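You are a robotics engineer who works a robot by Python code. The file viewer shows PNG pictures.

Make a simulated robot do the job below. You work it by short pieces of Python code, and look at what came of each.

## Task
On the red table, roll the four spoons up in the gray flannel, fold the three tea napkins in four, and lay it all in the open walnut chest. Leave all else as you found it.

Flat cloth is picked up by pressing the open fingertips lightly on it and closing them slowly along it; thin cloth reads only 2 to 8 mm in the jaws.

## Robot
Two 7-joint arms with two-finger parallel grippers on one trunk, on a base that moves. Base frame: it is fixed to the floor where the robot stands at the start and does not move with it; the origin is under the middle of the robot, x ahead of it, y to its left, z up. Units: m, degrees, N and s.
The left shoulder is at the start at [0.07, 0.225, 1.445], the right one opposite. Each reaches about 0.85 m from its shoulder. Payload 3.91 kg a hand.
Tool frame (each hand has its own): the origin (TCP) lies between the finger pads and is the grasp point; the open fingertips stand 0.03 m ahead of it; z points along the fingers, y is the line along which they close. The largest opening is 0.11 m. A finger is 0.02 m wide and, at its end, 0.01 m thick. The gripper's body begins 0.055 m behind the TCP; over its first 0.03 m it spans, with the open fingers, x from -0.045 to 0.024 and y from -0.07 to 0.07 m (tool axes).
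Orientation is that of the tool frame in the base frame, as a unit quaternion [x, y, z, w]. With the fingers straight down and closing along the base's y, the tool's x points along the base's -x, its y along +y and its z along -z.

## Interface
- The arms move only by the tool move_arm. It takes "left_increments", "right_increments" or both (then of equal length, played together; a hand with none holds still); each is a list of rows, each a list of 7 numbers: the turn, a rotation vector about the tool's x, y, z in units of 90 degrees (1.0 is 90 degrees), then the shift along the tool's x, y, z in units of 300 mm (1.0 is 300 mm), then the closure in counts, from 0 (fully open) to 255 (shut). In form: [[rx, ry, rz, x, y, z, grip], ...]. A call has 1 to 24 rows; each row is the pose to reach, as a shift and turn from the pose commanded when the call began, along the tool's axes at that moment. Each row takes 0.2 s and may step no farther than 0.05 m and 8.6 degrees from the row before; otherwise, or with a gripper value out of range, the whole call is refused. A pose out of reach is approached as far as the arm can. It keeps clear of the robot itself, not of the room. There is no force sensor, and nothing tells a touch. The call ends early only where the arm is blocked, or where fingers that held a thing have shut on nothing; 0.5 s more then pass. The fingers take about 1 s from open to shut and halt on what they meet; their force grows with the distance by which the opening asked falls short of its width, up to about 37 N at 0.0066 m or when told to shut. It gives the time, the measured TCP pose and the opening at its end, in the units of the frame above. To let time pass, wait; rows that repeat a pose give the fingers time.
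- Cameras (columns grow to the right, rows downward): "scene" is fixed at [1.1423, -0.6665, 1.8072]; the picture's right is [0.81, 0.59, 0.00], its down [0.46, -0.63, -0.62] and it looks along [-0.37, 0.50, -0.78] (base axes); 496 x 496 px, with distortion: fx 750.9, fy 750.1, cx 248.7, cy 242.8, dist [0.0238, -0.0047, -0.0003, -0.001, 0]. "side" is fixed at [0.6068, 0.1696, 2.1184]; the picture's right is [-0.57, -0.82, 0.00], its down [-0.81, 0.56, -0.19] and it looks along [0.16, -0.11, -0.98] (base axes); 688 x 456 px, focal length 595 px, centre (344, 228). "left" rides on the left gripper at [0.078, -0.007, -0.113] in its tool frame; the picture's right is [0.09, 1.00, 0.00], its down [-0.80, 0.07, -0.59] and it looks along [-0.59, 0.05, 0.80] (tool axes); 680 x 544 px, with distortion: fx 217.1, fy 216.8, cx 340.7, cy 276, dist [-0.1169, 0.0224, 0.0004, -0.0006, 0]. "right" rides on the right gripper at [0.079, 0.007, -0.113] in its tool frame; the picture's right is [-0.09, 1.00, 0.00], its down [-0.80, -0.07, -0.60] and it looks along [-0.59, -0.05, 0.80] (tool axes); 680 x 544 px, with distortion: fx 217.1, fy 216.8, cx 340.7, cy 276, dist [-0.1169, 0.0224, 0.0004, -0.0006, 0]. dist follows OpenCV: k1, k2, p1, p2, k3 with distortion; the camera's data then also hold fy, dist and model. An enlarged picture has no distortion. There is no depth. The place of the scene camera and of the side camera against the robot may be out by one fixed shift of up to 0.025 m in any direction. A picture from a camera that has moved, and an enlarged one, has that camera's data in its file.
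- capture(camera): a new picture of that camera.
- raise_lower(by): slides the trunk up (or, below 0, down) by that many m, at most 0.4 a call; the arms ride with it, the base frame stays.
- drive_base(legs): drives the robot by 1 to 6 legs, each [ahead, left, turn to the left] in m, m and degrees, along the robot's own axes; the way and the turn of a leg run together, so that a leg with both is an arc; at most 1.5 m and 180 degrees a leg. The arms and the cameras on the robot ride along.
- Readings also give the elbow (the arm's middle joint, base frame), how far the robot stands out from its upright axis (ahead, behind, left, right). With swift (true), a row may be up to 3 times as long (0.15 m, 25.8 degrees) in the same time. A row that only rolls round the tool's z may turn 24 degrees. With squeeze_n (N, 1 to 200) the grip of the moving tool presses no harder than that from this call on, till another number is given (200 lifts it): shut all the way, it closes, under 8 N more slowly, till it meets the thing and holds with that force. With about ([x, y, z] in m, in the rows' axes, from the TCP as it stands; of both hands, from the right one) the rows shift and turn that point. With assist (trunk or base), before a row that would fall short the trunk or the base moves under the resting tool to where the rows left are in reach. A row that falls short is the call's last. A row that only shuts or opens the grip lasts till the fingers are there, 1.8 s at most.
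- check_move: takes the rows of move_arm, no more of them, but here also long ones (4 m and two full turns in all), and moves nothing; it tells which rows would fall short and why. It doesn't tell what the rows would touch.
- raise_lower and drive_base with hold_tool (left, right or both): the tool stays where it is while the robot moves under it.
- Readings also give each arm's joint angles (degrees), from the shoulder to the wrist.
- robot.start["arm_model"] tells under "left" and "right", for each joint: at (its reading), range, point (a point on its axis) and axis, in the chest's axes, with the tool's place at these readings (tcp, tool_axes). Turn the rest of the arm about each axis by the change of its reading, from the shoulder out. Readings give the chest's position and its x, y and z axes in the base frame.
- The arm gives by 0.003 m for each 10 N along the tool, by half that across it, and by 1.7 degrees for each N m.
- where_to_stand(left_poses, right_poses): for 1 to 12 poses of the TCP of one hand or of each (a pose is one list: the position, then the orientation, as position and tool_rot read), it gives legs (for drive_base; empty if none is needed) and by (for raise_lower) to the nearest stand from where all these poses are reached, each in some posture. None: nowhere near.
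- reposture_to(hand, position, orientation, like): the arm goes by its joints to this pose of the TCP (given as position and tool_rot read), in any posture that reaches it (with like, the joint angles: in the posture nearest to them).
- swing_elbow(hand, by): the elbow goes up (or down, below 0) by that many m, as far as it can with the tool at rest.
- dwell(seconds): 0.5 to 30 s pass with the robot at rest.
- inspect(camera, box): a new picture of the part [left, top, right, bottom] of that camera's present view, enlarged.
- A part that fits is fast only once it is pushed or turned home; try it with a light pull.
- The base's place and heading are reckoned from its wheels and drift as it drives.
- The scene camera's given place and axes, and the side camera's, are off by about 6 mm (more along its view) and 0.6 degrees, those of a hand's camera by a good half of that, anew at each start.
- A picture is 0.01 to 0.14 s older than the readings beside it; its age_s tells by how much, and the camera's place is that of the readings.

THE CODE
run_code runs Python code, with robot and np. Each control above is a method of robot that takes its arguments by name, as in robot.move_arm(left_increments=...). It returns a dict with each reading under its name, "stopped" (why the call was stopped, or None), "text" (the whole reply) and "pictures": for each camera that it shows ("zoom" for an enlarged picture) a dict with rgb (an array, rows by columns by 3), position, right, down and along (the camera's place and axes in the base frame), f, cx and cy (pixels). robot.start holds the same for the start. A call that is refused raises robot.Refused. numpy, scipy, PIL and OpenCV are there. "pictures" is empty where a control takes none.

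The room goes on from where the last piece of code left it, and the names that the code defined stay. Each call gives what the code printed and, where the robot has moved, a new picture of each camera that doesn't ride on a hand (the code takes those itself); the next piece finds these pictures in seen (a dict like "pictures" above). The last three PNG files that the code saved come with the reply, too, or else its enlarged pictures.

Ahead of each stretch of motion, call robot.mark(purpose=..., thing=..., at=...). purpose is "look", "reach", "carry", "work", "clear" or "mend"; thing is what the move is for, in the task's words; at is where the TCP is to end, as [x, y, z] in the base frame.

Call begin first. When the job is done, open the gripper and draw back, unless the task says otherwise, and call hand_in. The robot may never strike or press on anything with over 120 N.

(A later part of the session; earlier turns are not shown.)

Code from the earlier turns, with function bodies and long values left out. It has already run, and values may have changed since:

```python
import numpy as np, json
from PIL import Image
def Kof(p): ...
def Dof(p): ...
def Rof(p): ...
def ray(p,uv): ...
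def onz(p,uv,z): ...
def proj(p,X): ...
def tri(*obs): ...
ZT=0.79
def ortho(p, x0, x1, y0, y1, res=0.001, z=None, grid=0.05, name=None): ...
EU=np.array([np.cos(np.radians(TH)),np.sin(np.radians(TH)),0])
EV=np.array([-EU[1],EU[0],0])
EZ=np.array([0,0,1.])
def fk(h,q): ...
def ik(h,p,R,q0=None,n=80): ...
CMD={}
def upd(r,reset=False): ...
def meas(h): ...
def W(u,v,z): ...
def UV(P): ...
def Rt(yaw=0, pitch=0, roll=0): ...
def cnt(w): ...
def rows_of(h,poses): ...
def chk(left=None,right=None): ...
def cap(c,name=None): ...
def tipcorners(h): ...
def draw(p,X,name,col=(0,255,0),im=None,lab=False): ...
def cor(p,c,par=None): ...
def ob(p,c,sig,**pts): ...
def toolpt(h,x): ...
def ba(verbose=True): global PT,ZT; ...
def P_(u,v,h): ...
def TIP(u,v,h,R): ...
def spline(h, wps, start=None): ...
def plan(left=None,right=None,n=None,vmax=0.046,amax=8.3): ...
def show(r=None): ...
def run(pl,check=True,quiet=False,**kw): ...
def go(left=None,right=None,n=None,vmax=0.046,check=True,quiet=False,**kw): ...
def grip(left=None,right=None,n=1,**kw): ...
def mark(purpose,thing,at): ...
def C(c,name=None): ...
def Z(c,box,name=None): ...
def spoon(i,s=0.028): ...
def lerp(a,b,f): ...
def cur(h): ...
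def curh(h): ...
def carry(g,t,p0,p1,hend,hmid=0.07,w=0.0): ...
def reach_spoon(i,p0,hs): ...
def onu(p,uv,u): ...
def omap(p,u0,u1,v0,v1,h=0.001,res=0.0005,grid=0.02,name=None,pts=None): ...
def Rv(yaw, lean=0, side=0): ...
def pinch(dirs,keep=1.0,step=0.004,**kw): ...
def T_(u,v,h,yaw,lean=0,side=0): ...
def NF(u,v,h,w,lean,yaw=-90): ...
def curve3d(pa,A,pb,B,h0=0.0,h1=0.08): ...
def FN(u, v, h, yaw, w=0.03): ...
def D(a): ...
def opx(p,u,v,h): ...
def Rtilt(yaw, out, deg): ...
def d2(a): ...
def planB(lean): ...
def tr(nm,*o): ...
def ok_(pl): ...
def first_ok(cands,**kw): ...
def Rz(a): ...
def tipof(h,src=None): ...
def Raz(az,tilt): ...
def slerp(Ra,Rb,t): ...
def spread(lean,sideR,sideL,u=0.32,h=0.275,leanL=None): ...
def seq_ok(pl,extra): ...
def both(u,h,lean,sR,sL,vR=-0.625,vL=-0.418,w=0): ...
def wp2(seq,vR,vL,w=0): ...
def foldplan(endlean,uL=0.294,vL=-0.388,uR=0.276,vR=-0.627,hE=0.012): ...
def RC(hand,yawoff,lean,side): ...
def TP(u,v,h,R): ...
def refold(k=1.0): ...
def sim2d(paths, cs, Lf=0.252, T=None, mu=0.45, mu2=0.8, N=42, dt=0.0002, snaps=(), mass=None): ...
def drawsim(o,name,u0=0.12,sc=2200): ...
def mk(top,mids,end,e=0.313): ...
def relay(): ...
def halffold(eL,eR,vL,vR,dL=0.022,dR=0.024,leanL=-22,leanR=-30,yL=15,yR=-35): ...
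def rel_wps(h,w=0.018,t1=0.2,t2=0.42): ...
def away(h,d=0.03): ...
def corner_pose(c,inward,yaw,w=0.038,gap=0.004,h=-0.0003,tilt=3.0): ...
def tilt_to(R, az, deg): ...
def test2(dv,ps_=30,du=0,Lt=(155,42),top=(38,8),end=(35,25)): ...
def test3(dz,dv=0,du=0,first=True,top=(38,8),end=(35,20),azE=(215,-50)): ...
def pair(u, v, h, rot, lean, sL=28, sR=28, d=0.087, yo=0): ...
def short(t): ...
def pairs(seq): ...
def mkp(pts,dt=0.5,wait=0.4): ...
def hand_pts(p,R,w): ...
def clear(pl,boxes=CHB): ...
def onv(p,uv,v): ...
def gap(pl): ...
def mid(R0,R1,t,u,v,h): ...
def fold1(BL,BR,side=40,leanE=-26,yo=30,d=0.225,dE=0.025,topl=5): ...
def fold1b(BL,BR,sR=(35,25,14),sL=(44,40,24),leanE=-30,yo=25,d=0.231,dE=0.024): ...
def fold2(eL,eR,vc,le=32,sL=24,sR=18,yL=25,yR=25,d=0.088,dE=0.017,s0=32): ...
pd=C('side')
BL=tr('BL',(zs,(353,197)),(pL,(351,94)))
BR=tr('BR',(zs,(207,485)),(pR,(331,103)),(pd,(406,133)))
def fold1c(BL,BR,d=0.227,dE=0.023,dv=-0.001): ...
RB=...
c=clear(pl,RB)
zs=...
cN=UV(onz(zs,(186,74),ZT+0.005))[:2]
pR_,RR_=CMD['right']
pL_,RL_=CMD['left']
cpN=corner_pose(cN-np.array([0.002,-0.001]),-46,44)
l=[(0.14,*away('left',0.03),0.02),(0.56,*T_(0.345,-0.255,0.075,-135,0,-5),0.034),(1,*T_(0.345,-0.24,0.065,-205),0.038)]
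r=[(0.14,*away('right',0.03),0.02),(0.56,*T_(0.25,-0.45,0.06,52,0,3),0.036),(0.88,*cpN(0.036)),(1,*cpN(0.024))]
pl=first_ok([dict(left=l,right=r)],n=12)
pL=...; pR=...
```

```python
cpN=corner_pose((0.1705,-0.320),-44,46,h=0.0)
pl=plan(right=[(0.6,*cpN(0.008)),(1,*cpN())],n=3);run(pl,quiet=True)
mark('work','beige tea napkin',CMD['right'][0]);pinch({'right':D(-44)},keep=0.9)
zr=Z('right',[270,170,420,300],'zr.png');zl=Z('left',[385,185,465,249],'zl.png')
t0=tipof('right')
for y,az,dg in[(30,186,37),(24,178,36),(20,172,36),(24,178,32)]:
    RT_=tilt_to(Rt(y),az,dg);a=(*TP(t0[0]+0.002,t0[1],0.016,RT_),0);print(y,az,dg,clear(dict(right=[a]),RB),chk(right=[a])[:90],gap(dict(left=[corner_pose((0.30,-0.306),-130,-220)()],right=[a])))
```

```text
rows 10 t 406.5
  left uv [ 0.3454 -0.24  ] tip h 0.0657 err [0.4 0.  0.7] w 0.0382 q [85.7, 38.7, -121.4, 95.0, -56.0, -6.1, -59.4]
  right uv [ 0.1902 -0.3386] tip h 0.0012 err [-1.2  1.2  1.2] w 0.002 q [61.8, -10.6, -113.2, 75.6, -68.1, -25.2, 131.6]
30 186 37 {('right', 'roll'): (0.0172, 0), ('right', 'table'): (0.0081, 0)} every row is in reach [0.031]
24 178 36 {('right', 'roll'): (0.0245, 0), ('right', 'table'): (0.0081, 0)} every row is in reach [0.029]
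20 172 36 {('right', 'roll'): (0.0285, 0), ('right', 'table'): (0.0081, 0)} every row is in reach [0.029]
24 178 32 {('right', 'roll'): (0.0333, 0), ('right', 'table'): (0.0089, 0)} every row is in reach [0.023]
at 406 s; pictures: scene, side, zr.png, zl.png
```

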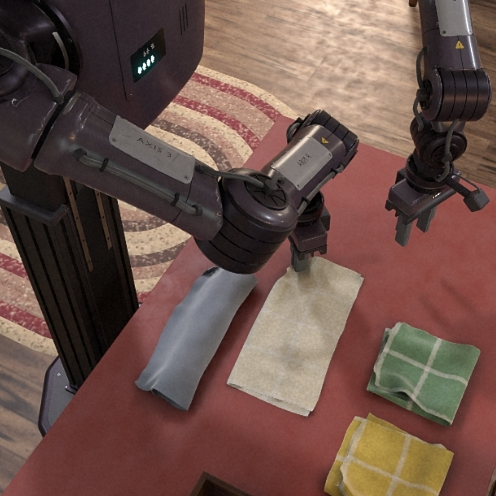

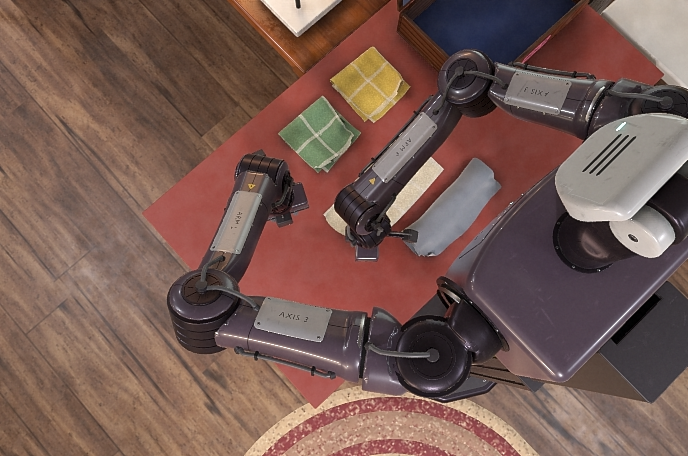

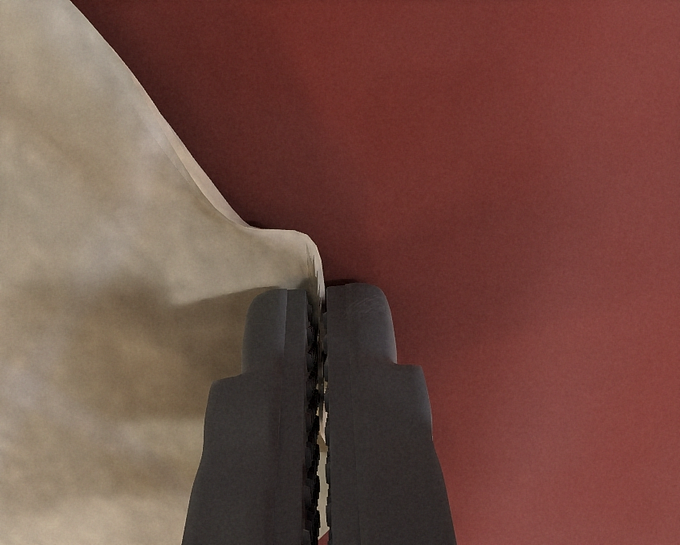

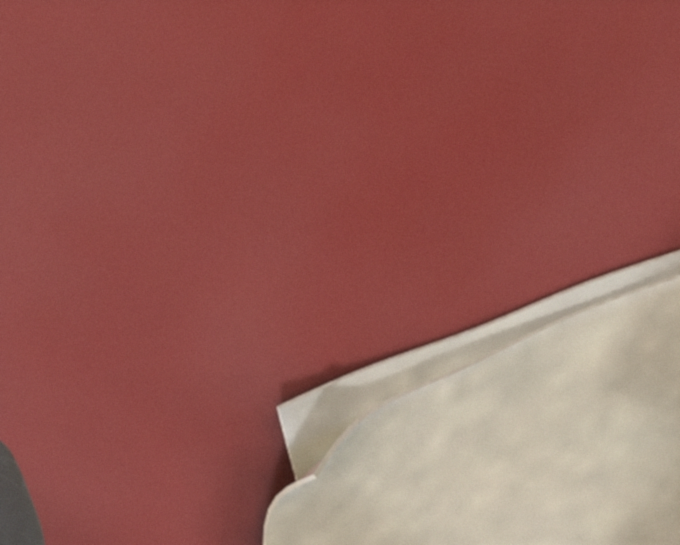

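```python
c=UV(onz(zl,(276,407),ZT+0.001))[:2];print(c)
cpF=corner_pose(c-np.array([0.006,0]),-130,-220)
RT_=tilt_to(Rt(27),181,36)
r=[(0.2,*TP(t0[0],t0[1],0.007,slerp(CMD['right'][1],RT_,0.25)),0),(0.65,*TP(t0[0]+0.002,t0[1],0.015,RT_),0),(1,*TP(t0[0]+0.002,t0[1],0.015,RT_),0)]
l=[(0.4,*T_(0.335,-0.26,0.06,-211),0.038),(0.85,*cpF(0.042)),(1,*cpF(0.03))]
pl=first_ok([dict(left=l,right=r)],n=8)
if pl:
    print(clear(pl,RB),gap(pl))
    if clear(pl,RB).get(('right','roll'),(1,))[0]>0.01:
        mark('reach','beige tea napkin',pl['left'][-1][0]);run(pl)
        zs=Z('scene',[325,240,395,310],'zs.png');zl=Z('left',[290,190,400,278],'zl.png')
```

```text
[ 0.2988 -0.3096]
0 11 OK
{('left', 'table'): (0.0285, 10), ('right', 'table'): (0.0019, 0), ('right', 'roll'): (0.0207, 7)} [0.06  0.065 0.07  0.075 0.076 0.068 0.053 0.037 0.027 0.023 0.02 ]
rows 11 t 409.0
  left uv [ 0.284 -0.32 ] tip h 0.0299 err [-0.1 -0.2 -0.1] w 0.0382 q [81.0, 29.0, -123.4, 98.8, -52.0, -10.7, -62.4]
  right uv [ 0.1765 -0.3409] tip h 0.0147 err [-0.2  0.4 -0.3] w 0.002 q [45.4, -8.3, -111.6, 82.8, -72.5, -78.0, 157.0]
at 409 s; pictures: scene, side, zs.png, zl.png
```

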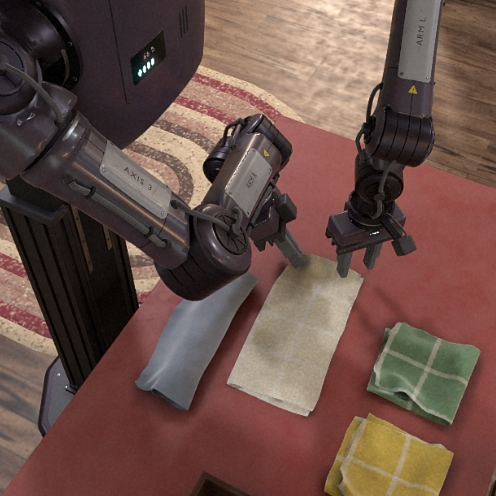

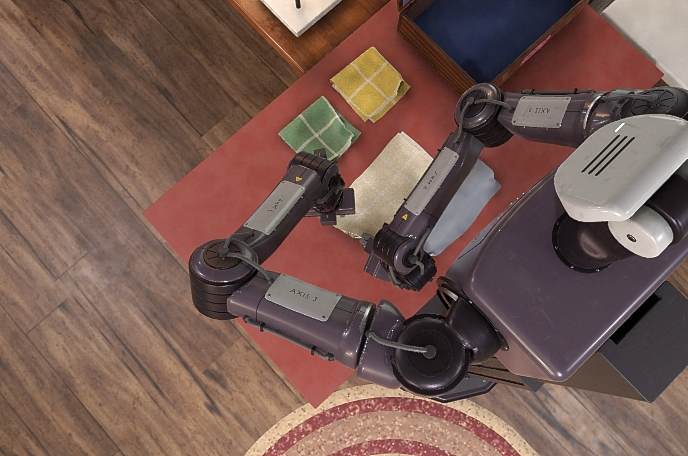

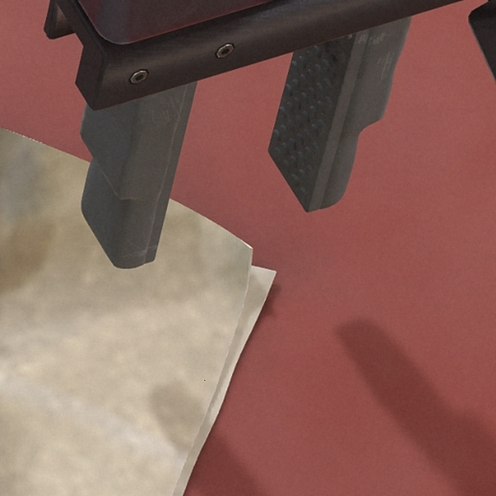

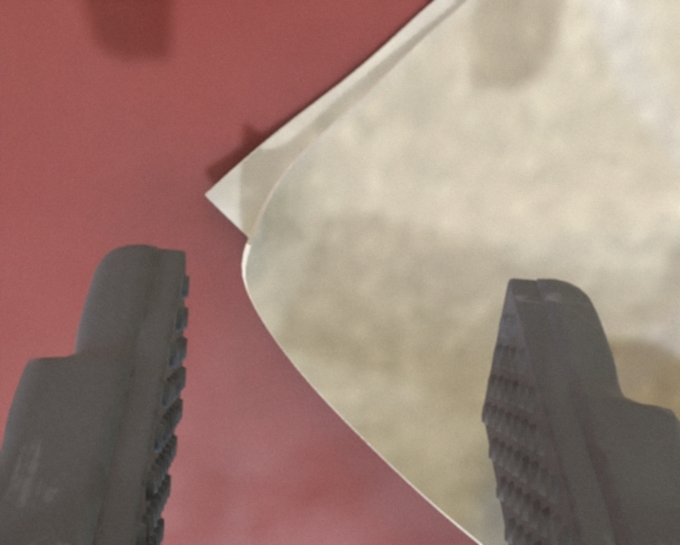

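```python
c=tr('far low',(zl,(205,194)),(zs,(276,271)));c2=tr('far top',(zl,(248,245)),(zs,(252,248)))
n_=d2(-132);t_=d2(-42);cc=c[:2]+t_*((c2[:2]-c[:2])@t_)*0.5
cpF=corner_pose(cc,-132,-222,w=0.040,gap=0.004)
print(tipof('left',cpF()[:2]))
if c[2]<0.02 and abs(c[0]-0.30)<0.012:
    pl=plan(left=[(0.55,*cpF(0.014)),(1,*cpF())],n=4);mark('reach','beige tea napkin',pl['left'][-1][0]);run(pl,quiet=True)
    zl=Z('left',[280,180,420,292],'zl0.png')
    mark('work','beige tea napkin',CMD['left'][0]);pinch({'left':D(-132)},keep=0.88)
    zl=Z('left',[280,180,420,292],'zl.png');zs=Z('scene',[265,230,385,350],'zs.png');print(tipof('left'),tipof('right'))
```

```text
far low [ 0.2993 -0.3108  0.0018] [0.0004, 0.0004]
far top [ 0.2932 -0.3136  0.0108] [0.0006, 0.0006]
[ 0.2876 -0.3218 -0.0003]
rows 10 t 412.9
  left uv [ 0.2791 -0.3325] tip h 0.0015 err [ 1.  -0.   1.8] w 0.0018 q [77.1, 25.5, -124.1, 94.2, -49.6, -11.7, -64.8]
  right uv [ 0.1764 -0.3409] tip h 0.0146 err [-0.3  0.4 -0.4] w 0.002 q [45.4, -8.3, -111.6, 82.7, -72.4, -77.9, 157.0]
[ 0.277  -0.3335 -0.0003] [ 0.1943 -0.341   0.015 ]
at 413 s; pictures: scene, side, zl0.png, zl.png, zs.png
```

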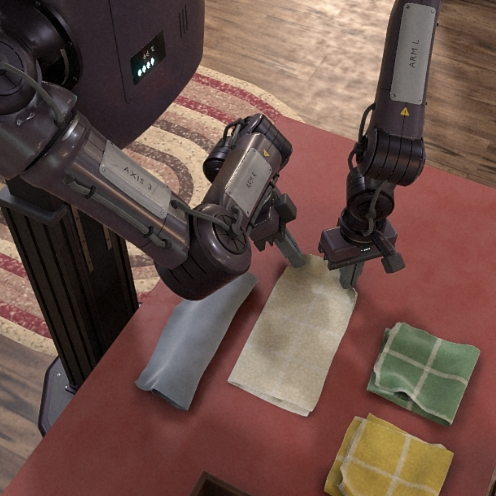

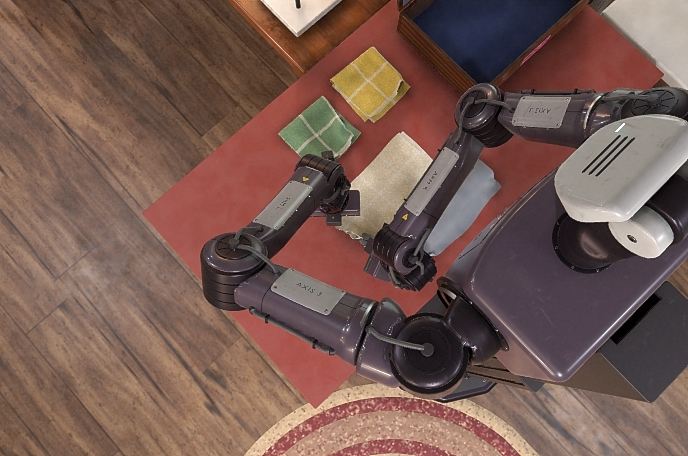

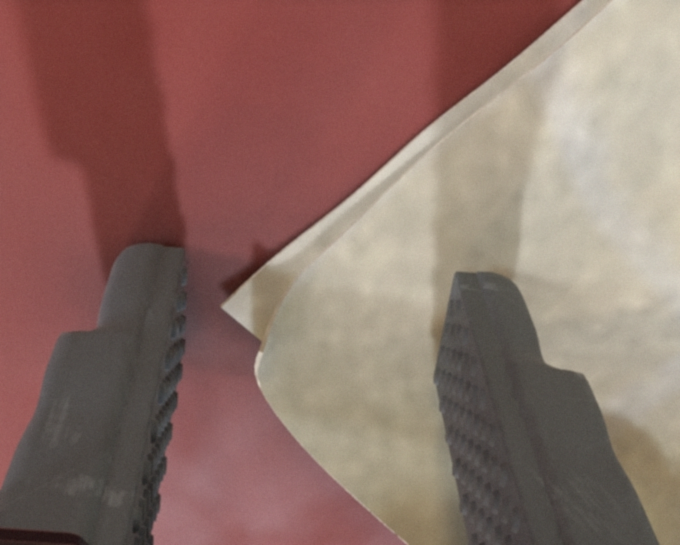

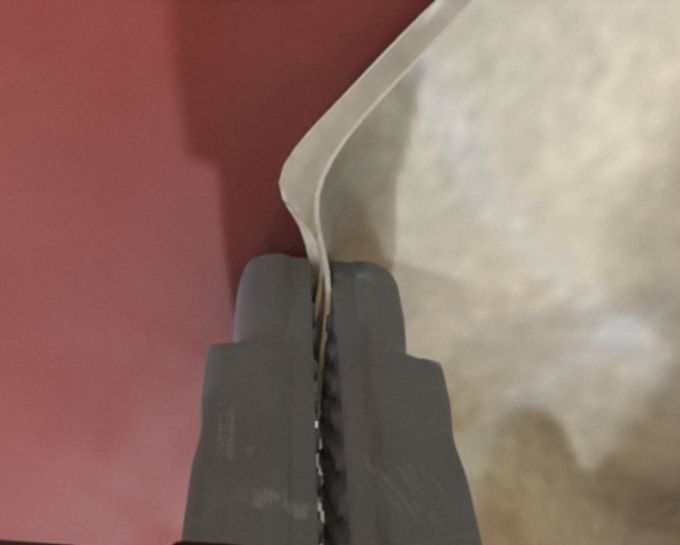

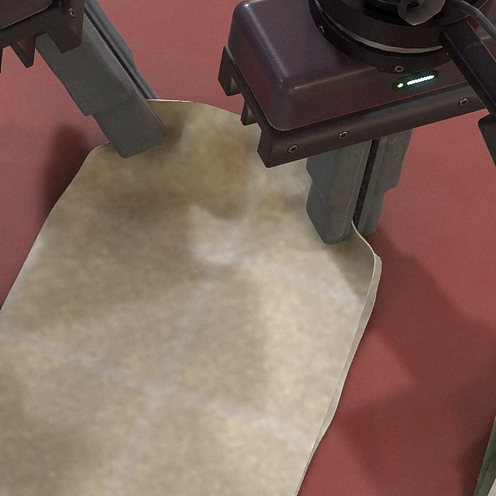

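```python
V4=-0.312
def liftseq(sL1=12):
    return [(0.25,pair(0.243,-0.355,0.085,-72,0,sL1,38,d=0.086)),(0.5,pair(0.268,-0.36,0.16,-50,8,22,37,d=0.088)),(0.76,pair(0.31,-0.338,0.23,-22,18,28,34,d=0.09)),(1,pair(0.352,V4,0.274,0,24,30,32,d=0.09))]
pl=first_ok([pairs(liftseq())],n=14)
if pl:
    print(gap(pl),clear(pl,RB))
    if gap(pl).min()>0.012:
        mark('work','beige tea napkin',pl['right'][-1][0]);run(pl)
        pL=C('left','l.png');pR=C('right','r.png');ps=C('scene')
```

```text
0 36 OK
[0.014 0.019 0.024 0.033 0.042 0.052 0.061 0.067 0.068 0.069 0.069 0.069
 0.069 0.07  0.07  0.071 0.071 0.071 0.07  0.07  0.07  0.07  0.07  0.071
 0.071 0.072 0.073 0.073 0.073 0.073 0.073 0.073 0.073 0.073 0.073 0.073] {('left', 'table'): (0.005, 0), ('right', 'roll'): (0.0235, 0), ('right', 'table'): (0.0118, 0)}
rows 36 t 421.7
  left uv [ 0.3408 -0.2521] tip h 0.2738 err [-0.6 -0.2 -0.2] w 0.002 q [74.8, 80.2, -82.3, 127.5, -48.6, -0.5, 38.0]
  right uv [ 0.3412 -0.3722] tip h 0.2742 err [-0.6  0.6  0.2] w 0.002 q [85.2, 30.5, -93.3, 116.2, -49.5, -22.8, 68.9]
at 423 s; pictures: scene, side, l.png, r.png
```

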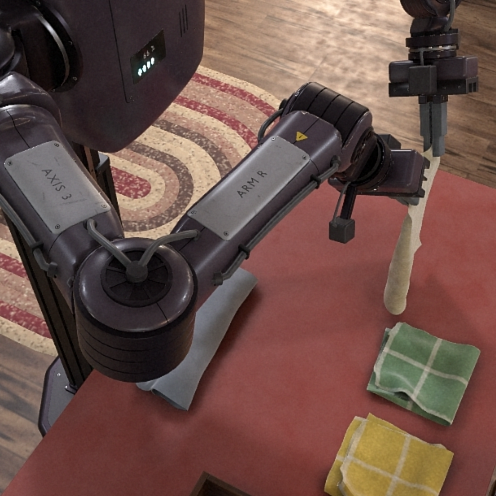

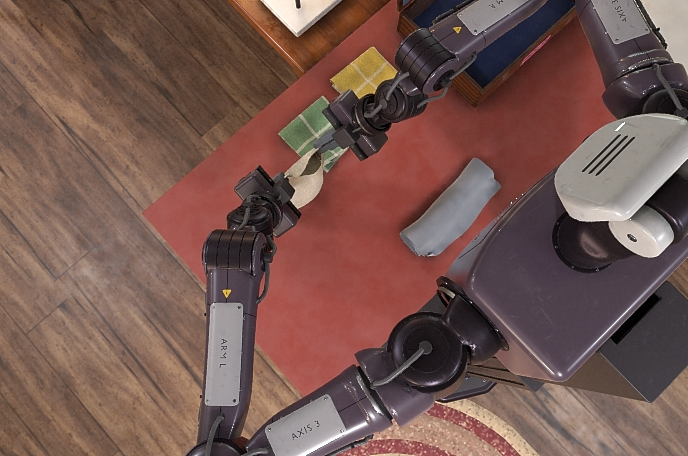

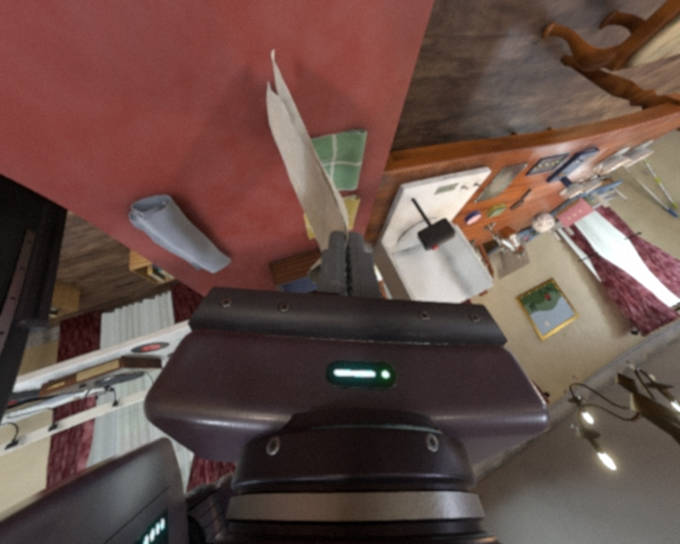

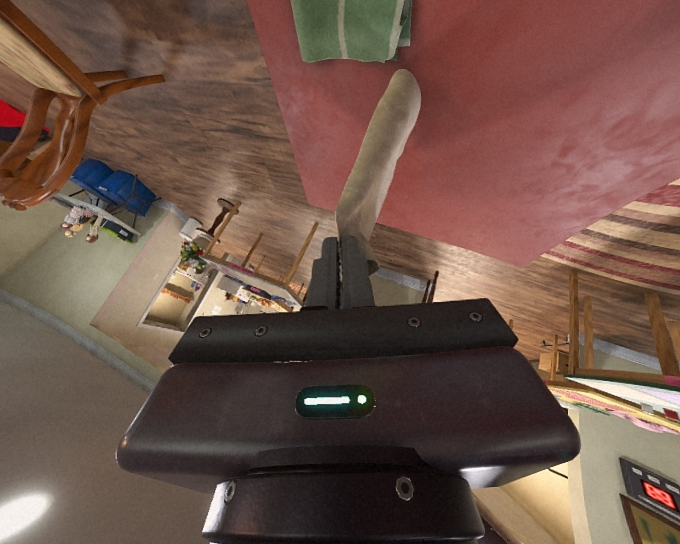

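```python
zl=Z('left',[215,40,385,250],'zl.png');zd=Z('side',[275,135,345,215],'zd.png');zs=Z('scene',[360,140,470,325],'zs.png')
```

```text
at 423 s; pictures: zl.png, zd.png, zs.png
```

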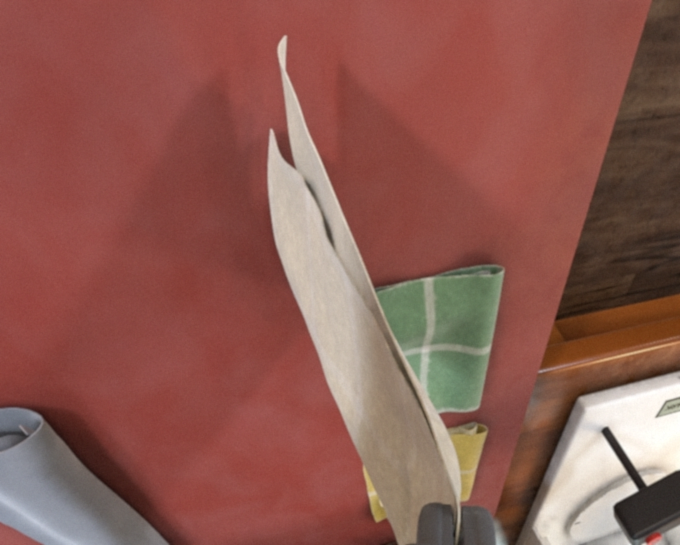

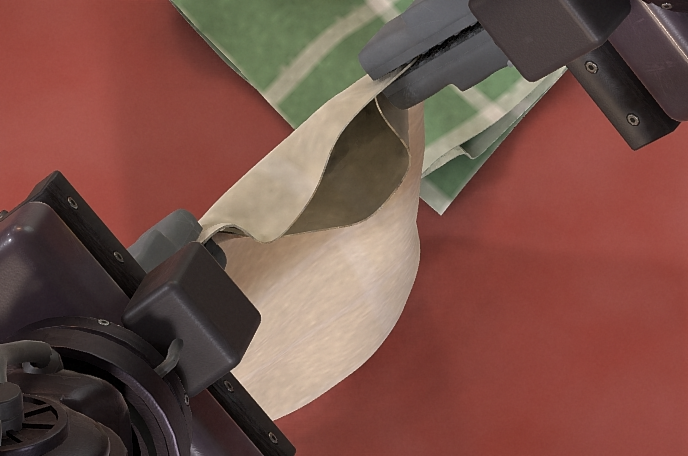

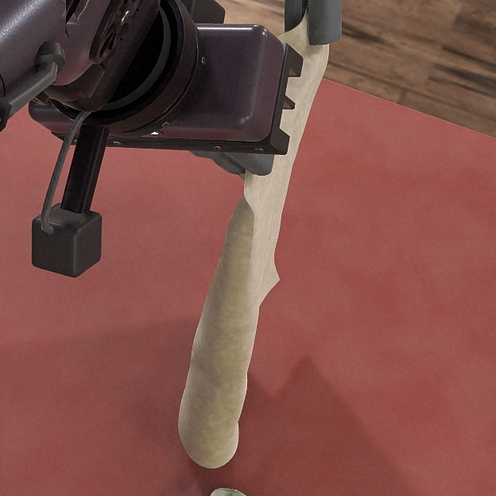

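```python
rows=[(0.362,0.266,24),(0.342,0.252,23),(0.306,0.24,22),(0.276,0.226,21),(0.256,0.203,19),(0.24,0.175,17),(0.228,0.146,15),(0.22,0.118,13)]
P=[pair(u,V4,h,0,ln,32,34,d=0.094) for u,h,ln in rows];pl=dict(left=[p[0] for p in P],right=[p[1] for p in P]);t=ok_(pl);print(t,clear(pl,RB))
if t=='OK':
    mark('work','beige tea napkin',pl['right'][-1][0]);run(pl)
    pL=C('left','l.png');pR=C('right','r.png');ps=C('scene');pd=C('side');zs=Z('scene',[290,190,430,330],'zs.png')
```

```text
OK {}
rows 8 t 425.3
  left uv [ 0.2146 -0.2491] tip h 0.1183 err [0.3 0.  0.3] w 0.002 q [53.2, 83.8, -97.6, 127.6, -26.4, -6.3, 22.2]
  right uv [ 0.2148 -0.3749] tip h 0.1185 err [0.3 0.9 0.6] w 0.002 q [65.7, 31.4, -108.8, 117.8, -27.6, -33.5, 55.6]
at 425 s; pictures: scene, side, l.png, r.png, zs.png
```

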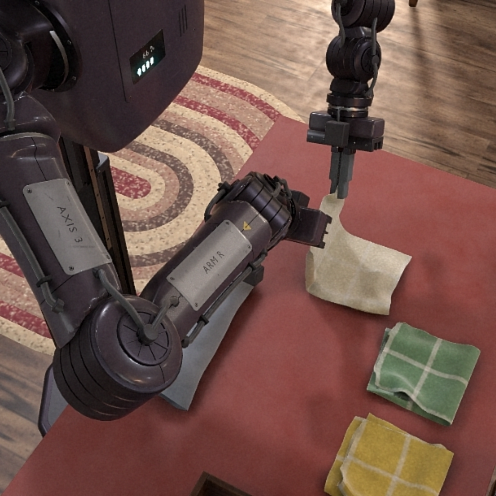

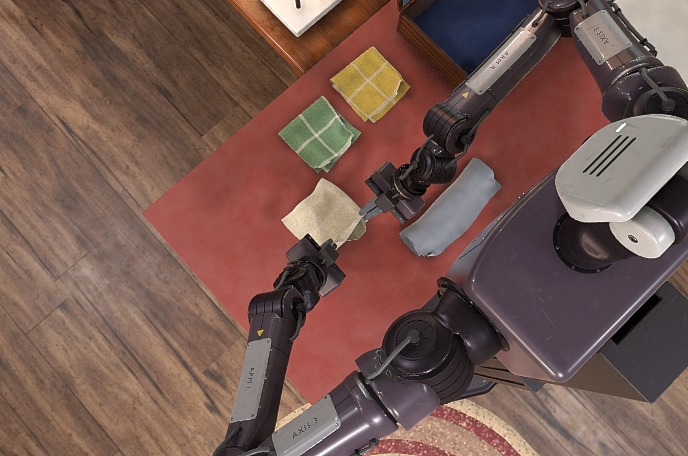

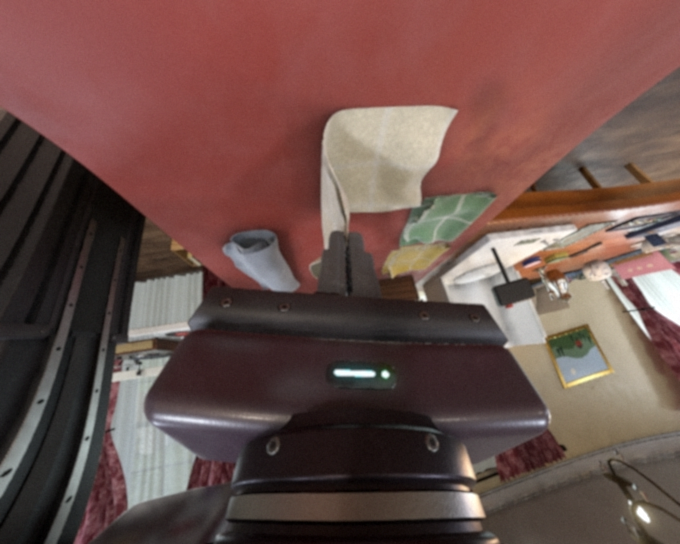

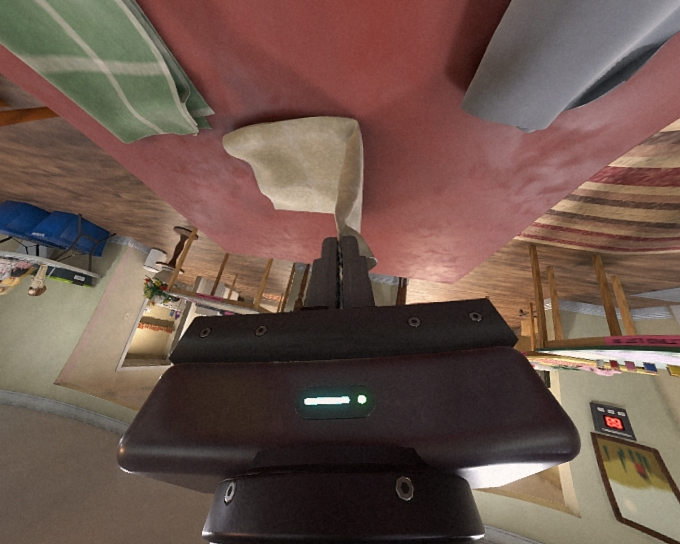

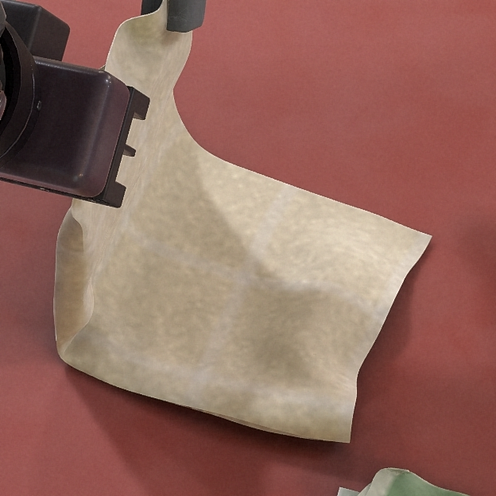

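```python
zr=Z('right',[205,95,385,239],'zr.png');zl=Z('left',[310,85,480,225],'zl.png');zd=Z('side',[272,168,372,248],'zd.png')
tr('open',(zs,(432,236)),(pL,(458,110)),(pd,(281,219)));tr('spine',(zs,(351,442)),(pL,(421,206)),(pd,(321,178)),(pR,(223,136)))
```

```text
open [ 0.356  -0.232   0.0025] [0.0009, 0.0012, 0.0016]
spine [ 0.3652 -0.366   0.013 ] [0.0013, 0.0029, 0.0027, 0.0018]
at 425 s; pictures: zr.png, zl.png, zd.png
```

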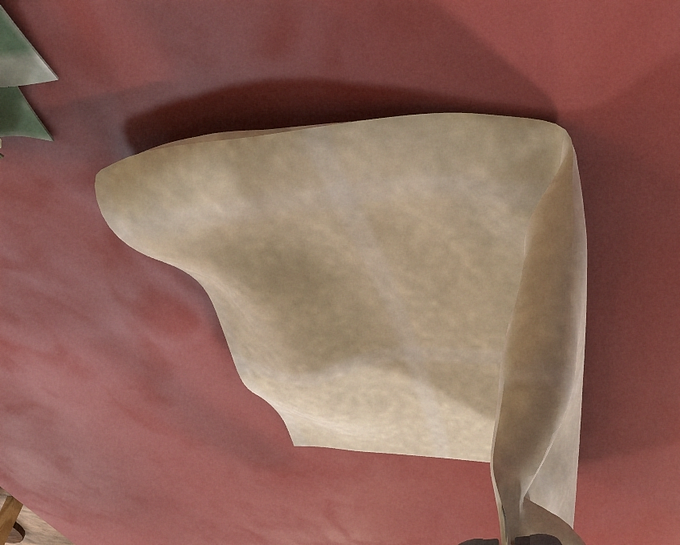

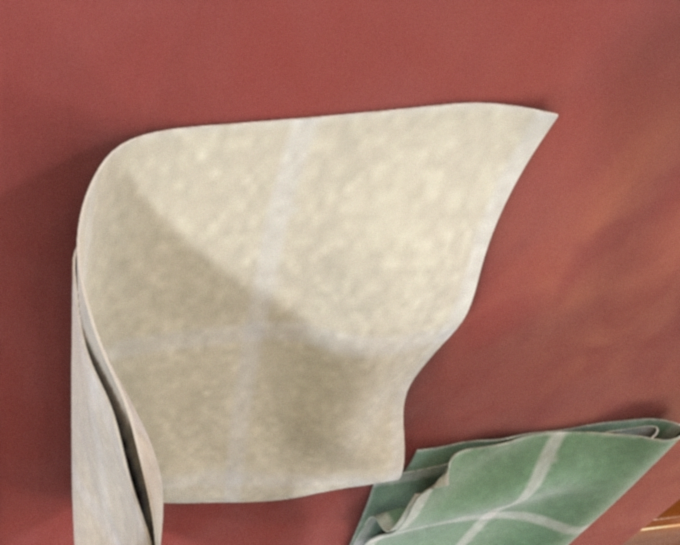

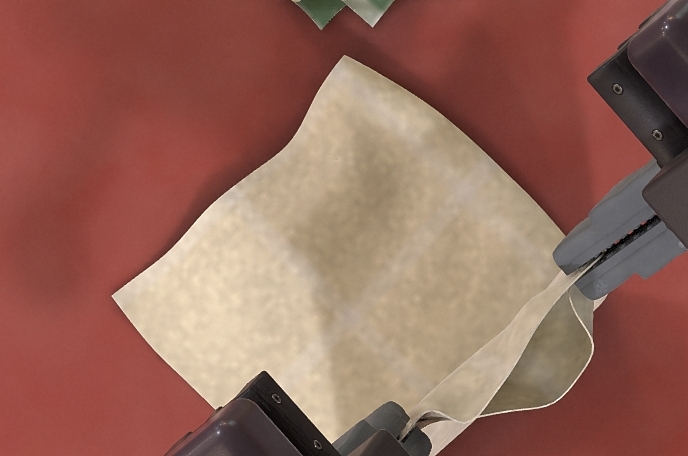

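```python
def fold2b(eL,eR,vc,le=-28,sL=24,sR=20,yL=22,yR=22,d=0.092,dE=0.019,hE=0.015):
    a=tipof('left');b=tipof('right');v0=(a[1]+b[1])/2;e=(eL+eR)/2;rot=np.degrees(np.arctan2(eR-eL,0.13))
    S=[(0.18,0.121,0.102,0.15),(0.38,0.10,0.077,0.38),(0.6,0.071,0.047,0.65),(0.82,0.042,0.026,0.9),(1,dE,hE,1)]
    l=[];r=[]
    for t,x,h,g in S:
        v=lerp(v0,vc,g);o=d2(90+rot*g)*d/2
        l.append((t,*TP(e-x+o[0],v+o[1],h,RC('left',(rot+yL)*g,lerp(13,le,g),-lerp(32,sL,g))),0))
        r.append((t,*TP(e-x-o[0],v-o[1],h,RC('right',(rot-yR)*g,lerp(13,le,g),lerp(34,sR,g))),0))
    return dict(left=l,right=r)
pl=first_ok([fold2b(0.356,0.364,-0.304),fold2b(0.356,0.364,-0.304,le=-22)],n=11);c=clear(pl,RB);print(c,clear(pl),gap(pl).min())
if min(v[0] for k,v in c.items() if k[1]!='table')>0.004 and gap(pl).min()>0.02:
    mark('work','beige tea napkin',pl['right'][-1][0]);run(pl)
    pL=C('left','l.png');pR=C('right','r.png');zd=Z('side',[272,168,382,258],'zd.png')
```

```text
0 11 OK
{('left', 'table'): (0.0067, 10), ('right', 'table'): (0.0073, 10), ('right', 'green'): (0.0012, 10)} {} 0.06
at 425 s; pictures: scene, side
```

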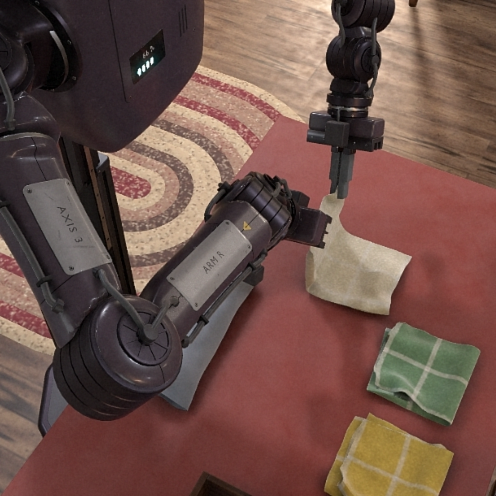

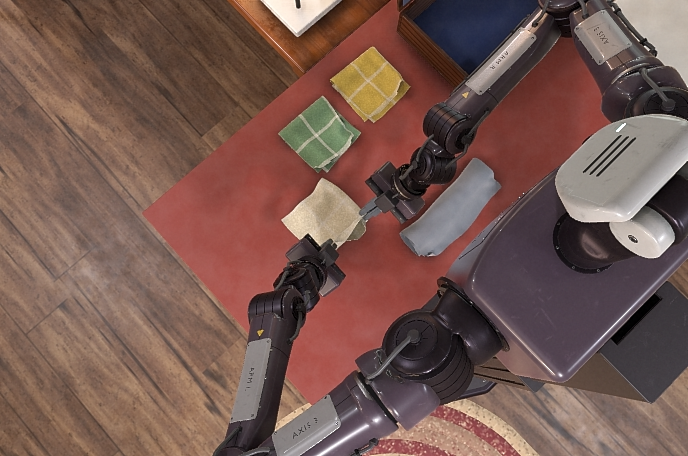

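```python
pl=first_ok([fold2b(0.356,0.364,-0.304,le=-23,sR=15,sL=27)],n=11);c=clear(pl,RB);print(c,clear(pl),gap(pl).min())
if min(v[0] for k,v in c.items() if k[1]!='table')>0.004 and gap(pl).min()>0.02:
    mark('work','beige tea napkin',pl['right'][-1][0]);run(pl)
    pL=C('left','l.png');pR=C('right','r.png');zd=Z('side',[272,168,382,258],'zd.png')
```

```text
0 11 OK
{('left', 'table'): (0.0069, 10), ('right', 'table'): (0.0087, 10), ('right', 'green'): (0.0013, 10)} {} 0.051
at 425 s; pictures: scene, side
```

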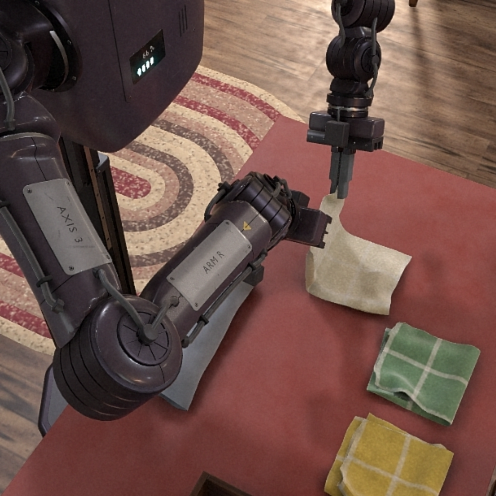

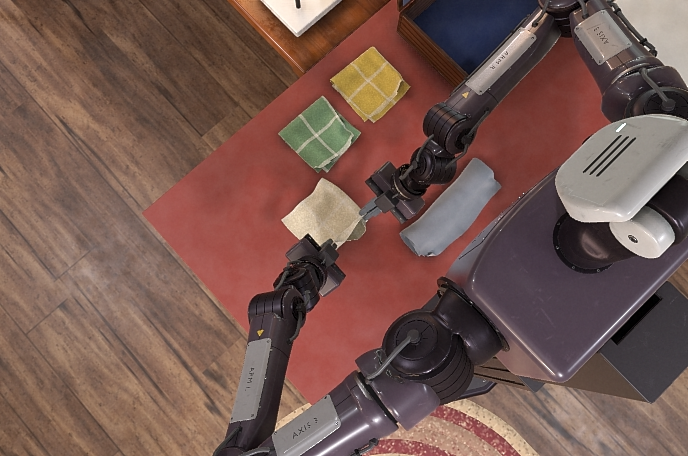

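```python
RB['green']=[(0.385,0.525),(-0.505,-0.375),(0,0.03)]
pl=first_ok([fold2b(0.356,0.364,-0.304,le=-27,sR=19,sL=25)],n=11);c=clear(pl,RB);print(c,clear(pl),gap(pl).min())
if min(v[0] for k,v in c.items() if k[1]!='table')>0.008:
    mark('work','beige tea napkin',pl['right'][-1][0]);run(pl)
    pL=C('left','l.png');pR=C('right','r.png');zd=Z('side',[272,168,382,258],'zd.png')
```

```text
0 11 OK
{('left', 'table'): (0.0067, 10), ('right', 'table'): (0.0076, 10), ('right', 'green'): (0.0179, 10)} {} 0.059
rows 11 t 428.8
  left uv [ 0.3445 -0.2414] tip h 0.0150 err [0.7 0.  0. ] w 0.0018 q [60.3, 44.5, -98.1, 69.7, -51.5, 26.1, 56.0]
  right uv [ 0.3523 -0.3632] tip h 0.0149 err [-0.6  0.  -0. ] w 0.002 q [63.5, -0.4, -102.7, 44.5, -56.0, 21.6, 68.9]
at 429 s; pictures: scene, side, l.png, r.png, zd.png
```

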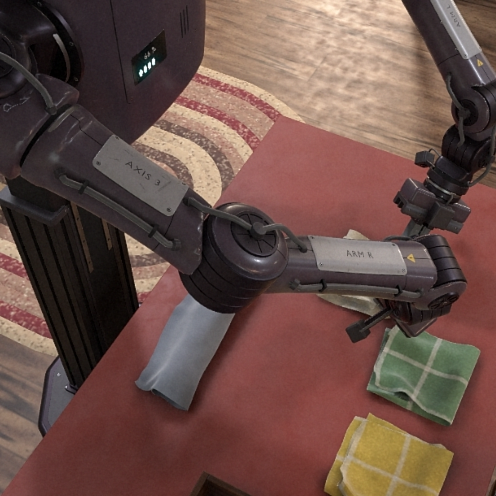

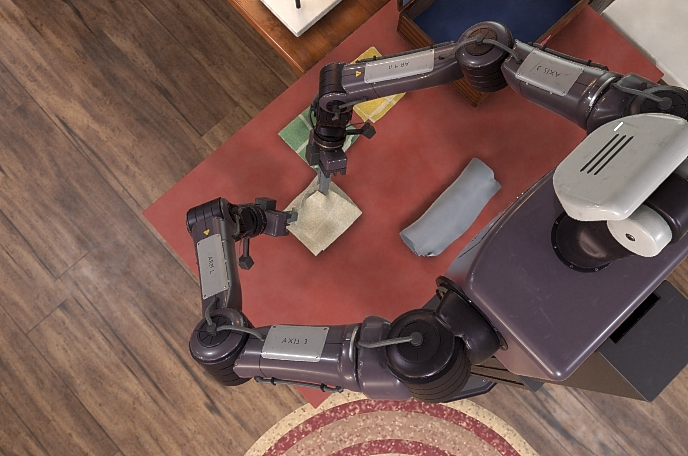

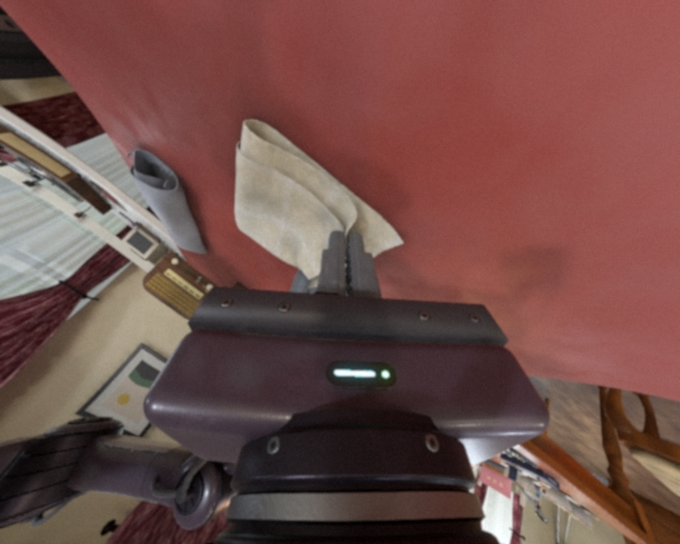

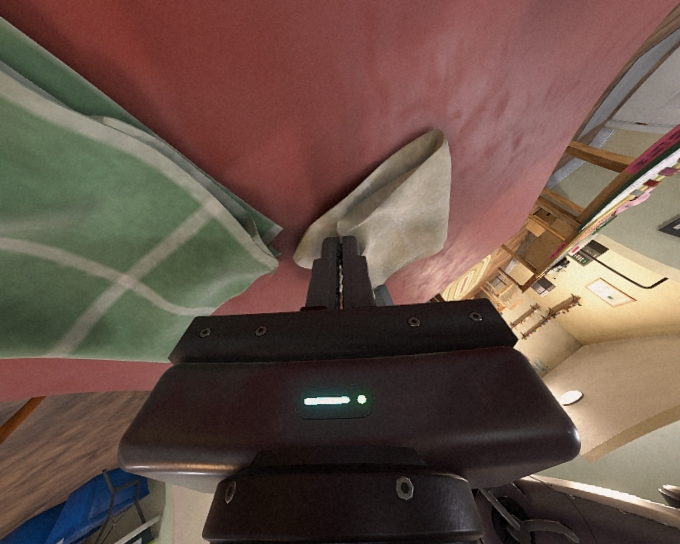

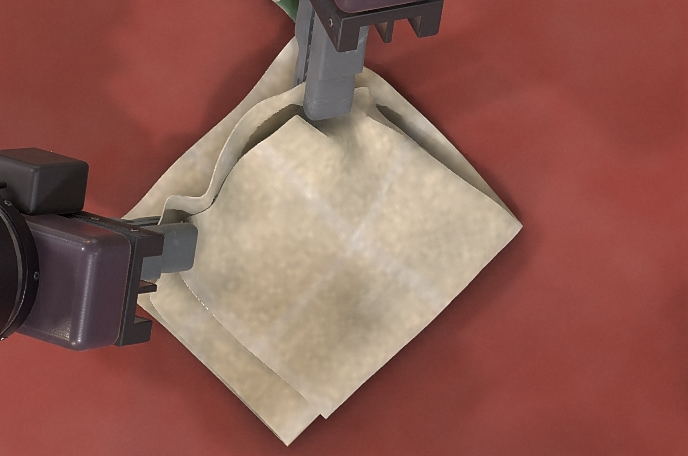

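```python
mark('clear','beige tea napkin',CMD['right'][0])
run({h:[(CMD[h][0]+EZ*0.002,CMD[h][1],0.016)] for h in('left','right')},quiet=True)
l=[(0.22,*away('left',0.032),0.02),(1,*T_(0.30,-0.07,0.13,-80,18,-10),0.05)]
r=[(0.22,*away('right',0.032),0.02),(0.6,*T_(0.27,-0.46,0.085,72,-3,5),0.06),(1,*T_(0.125,-0.525,0.075,86,5,0),0.10)]
pl=first_ok([dict(left=l,right=r)],n=12);print(clear(pl),clear(pl,RB))
if pl:
    mark('reach','spoon roll',pl['right'][-1][0]);run(pl)
    pR=C('right','r.png');zs=Z('scene',[305,210,435,330],'zs.png');zd=Z('side',[272,168,382,258],'zd.png')
```

```text
0 12 OK
{} {('left', 'table'): (0.0127, 0), ('right', 'green'): (0.0093, 1), ('right', 'table'): (0.014, 0), ('right', 'roll'): (0.0247, 11)}
rows 12 t 433.0
  left uv [ 0.2906 -0.0647] tip h 0.1298 err [-0.3  0.  -0.1] w 0.0498 q [70.7, 91.8, -100.6, 115.1, -41.9, -8.0, 25.6]
  right uv [ 0.1214 -0.5249] tip h 0.0749 err [-1.  -0.  -0.1] w 0.1 q [69.3, 25.4, -116.4, 126.1, -72.4, -40.7, 103.8]
at 433 s; pictures: scene, side, r.png, zs.png, zd.png
```

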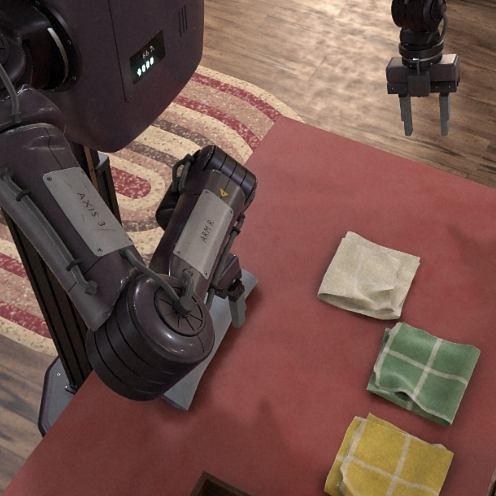

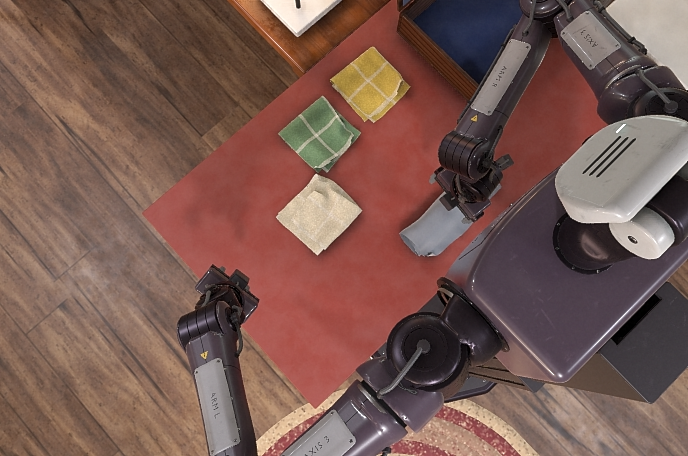

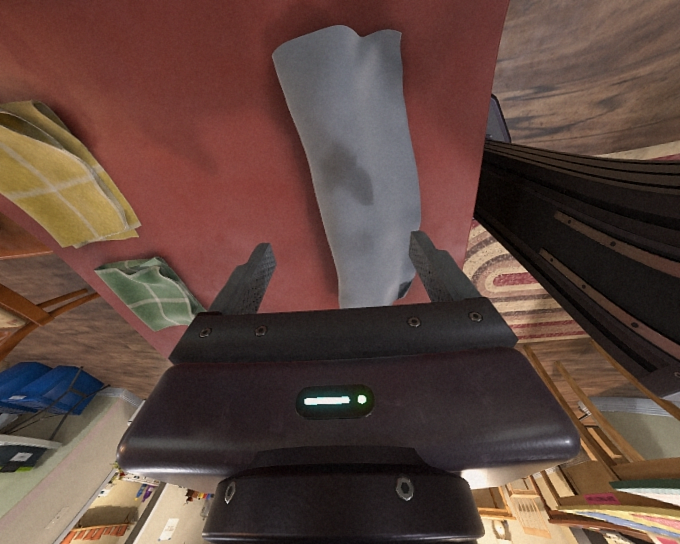

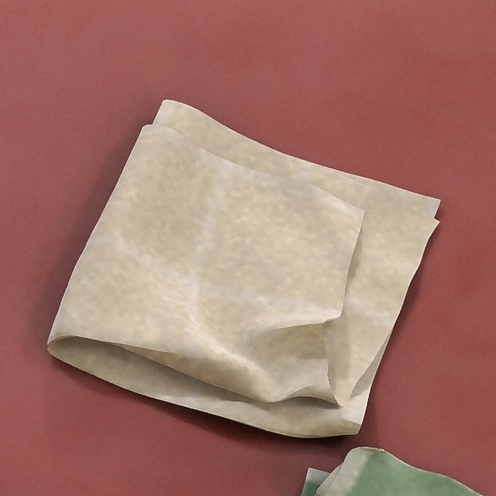

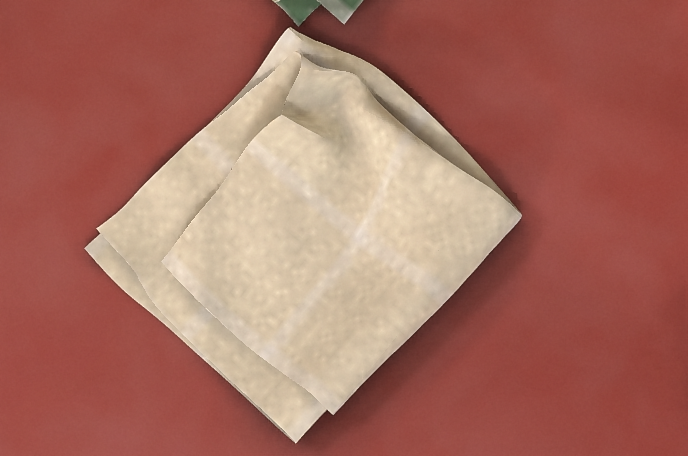

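```python
pL=C('left','l.png')
print(proj(pL,[W(0.3,-0.3,ZT)]))
a=omap(zd,0.20,0.40,-0.40,-0.20,h=0.008,res=0.0004,name='m.png')
b=omap(pR,0.02,0.20,-0.69,-0.37,h=0.012,res=0.0005,name='m2.png')
```

```text
[[293.2884 291.6955]]
at 433 s; pictures: l.png, m.png, m2.png
```

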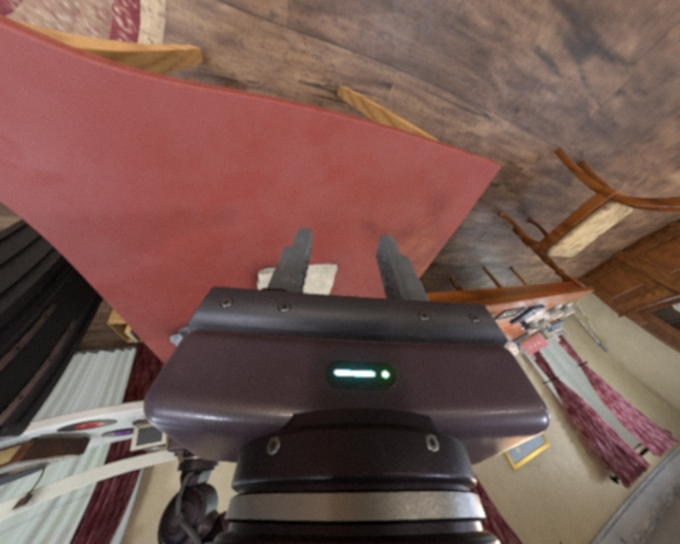

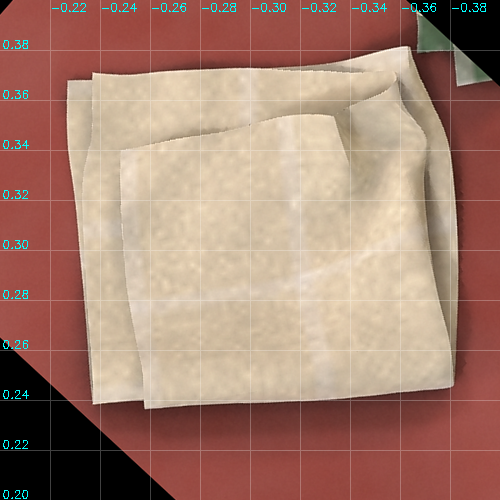

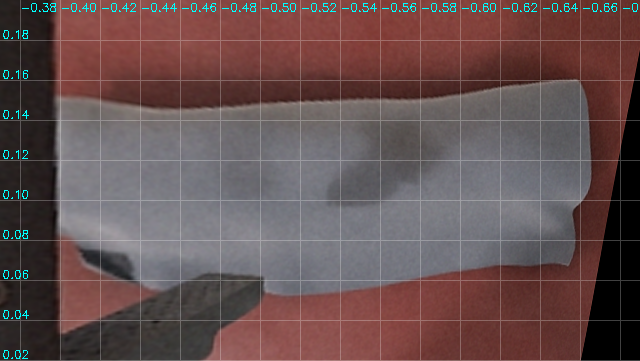

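```python
Rr=Rv(91,0,0)
pl=first_ok([dict(right=[(0.45,*TP(0.116,-0.523,0.045,Rr),0.09),(1,*TP(0.113,-0.523,0.005,Rr),0.088)])],n=6)
mark('reach','spoon roll',pl['right'][-1][0]);run(pl)
zr=Z('right',[215,60,475,300],'zr0.png')
ws=[0.078,0.068,0.058,0.048,0.038,0.028,0.018,0.0,0.0]
pl={'right':[(*TP(0.113+0.008*min(1,i/6),-0.523,0.004,Rr),w) for i,w in enumerate(ws)]}
mark('work','spoon roll',pl['right'][-1][0]);run(pl,squeeze_n=20)
zr=Z('right',[215,60,475,300],'zr.png');pR=C('right','r.png')
```

```text
0 6 OK
rows 6 t 434.9
  left uv [ 0.2908 -0.0648] tip h 0.1297 err [-0.1  0.  -0.2] w 0.0498 q [70.8, 91.8, -100.5, 115.2, -42.0, -8.0, 25.7]
  right uv [ 0.1124 -0.5225] tip h 0.0047 err [-0.7  0.4 -0.3] w 0.087 q [63.2, 24.7, -121.2, 113.9, -58.8, -39.0, 84.0]
rows 9 t 438.7
  left uv [ 0.2908 -0.0648] tip h 0.1297 err [-0.1  0.  -0.2] w 0.0498 q [70.7, 91.8, -100.5, 115.2, -42.0, -8.0, 25.7]
  right uv [ 0.1208 -0.5222] tip h 0.0038 err [-0.3  0.8 -0.2] w 0.021 q [63.6, 25.0, -120.6, 112.9, -58.6, -37.8, 82.7]
at 439 s; pictures: scene, side, zr0.png, zr.png, r.png
```

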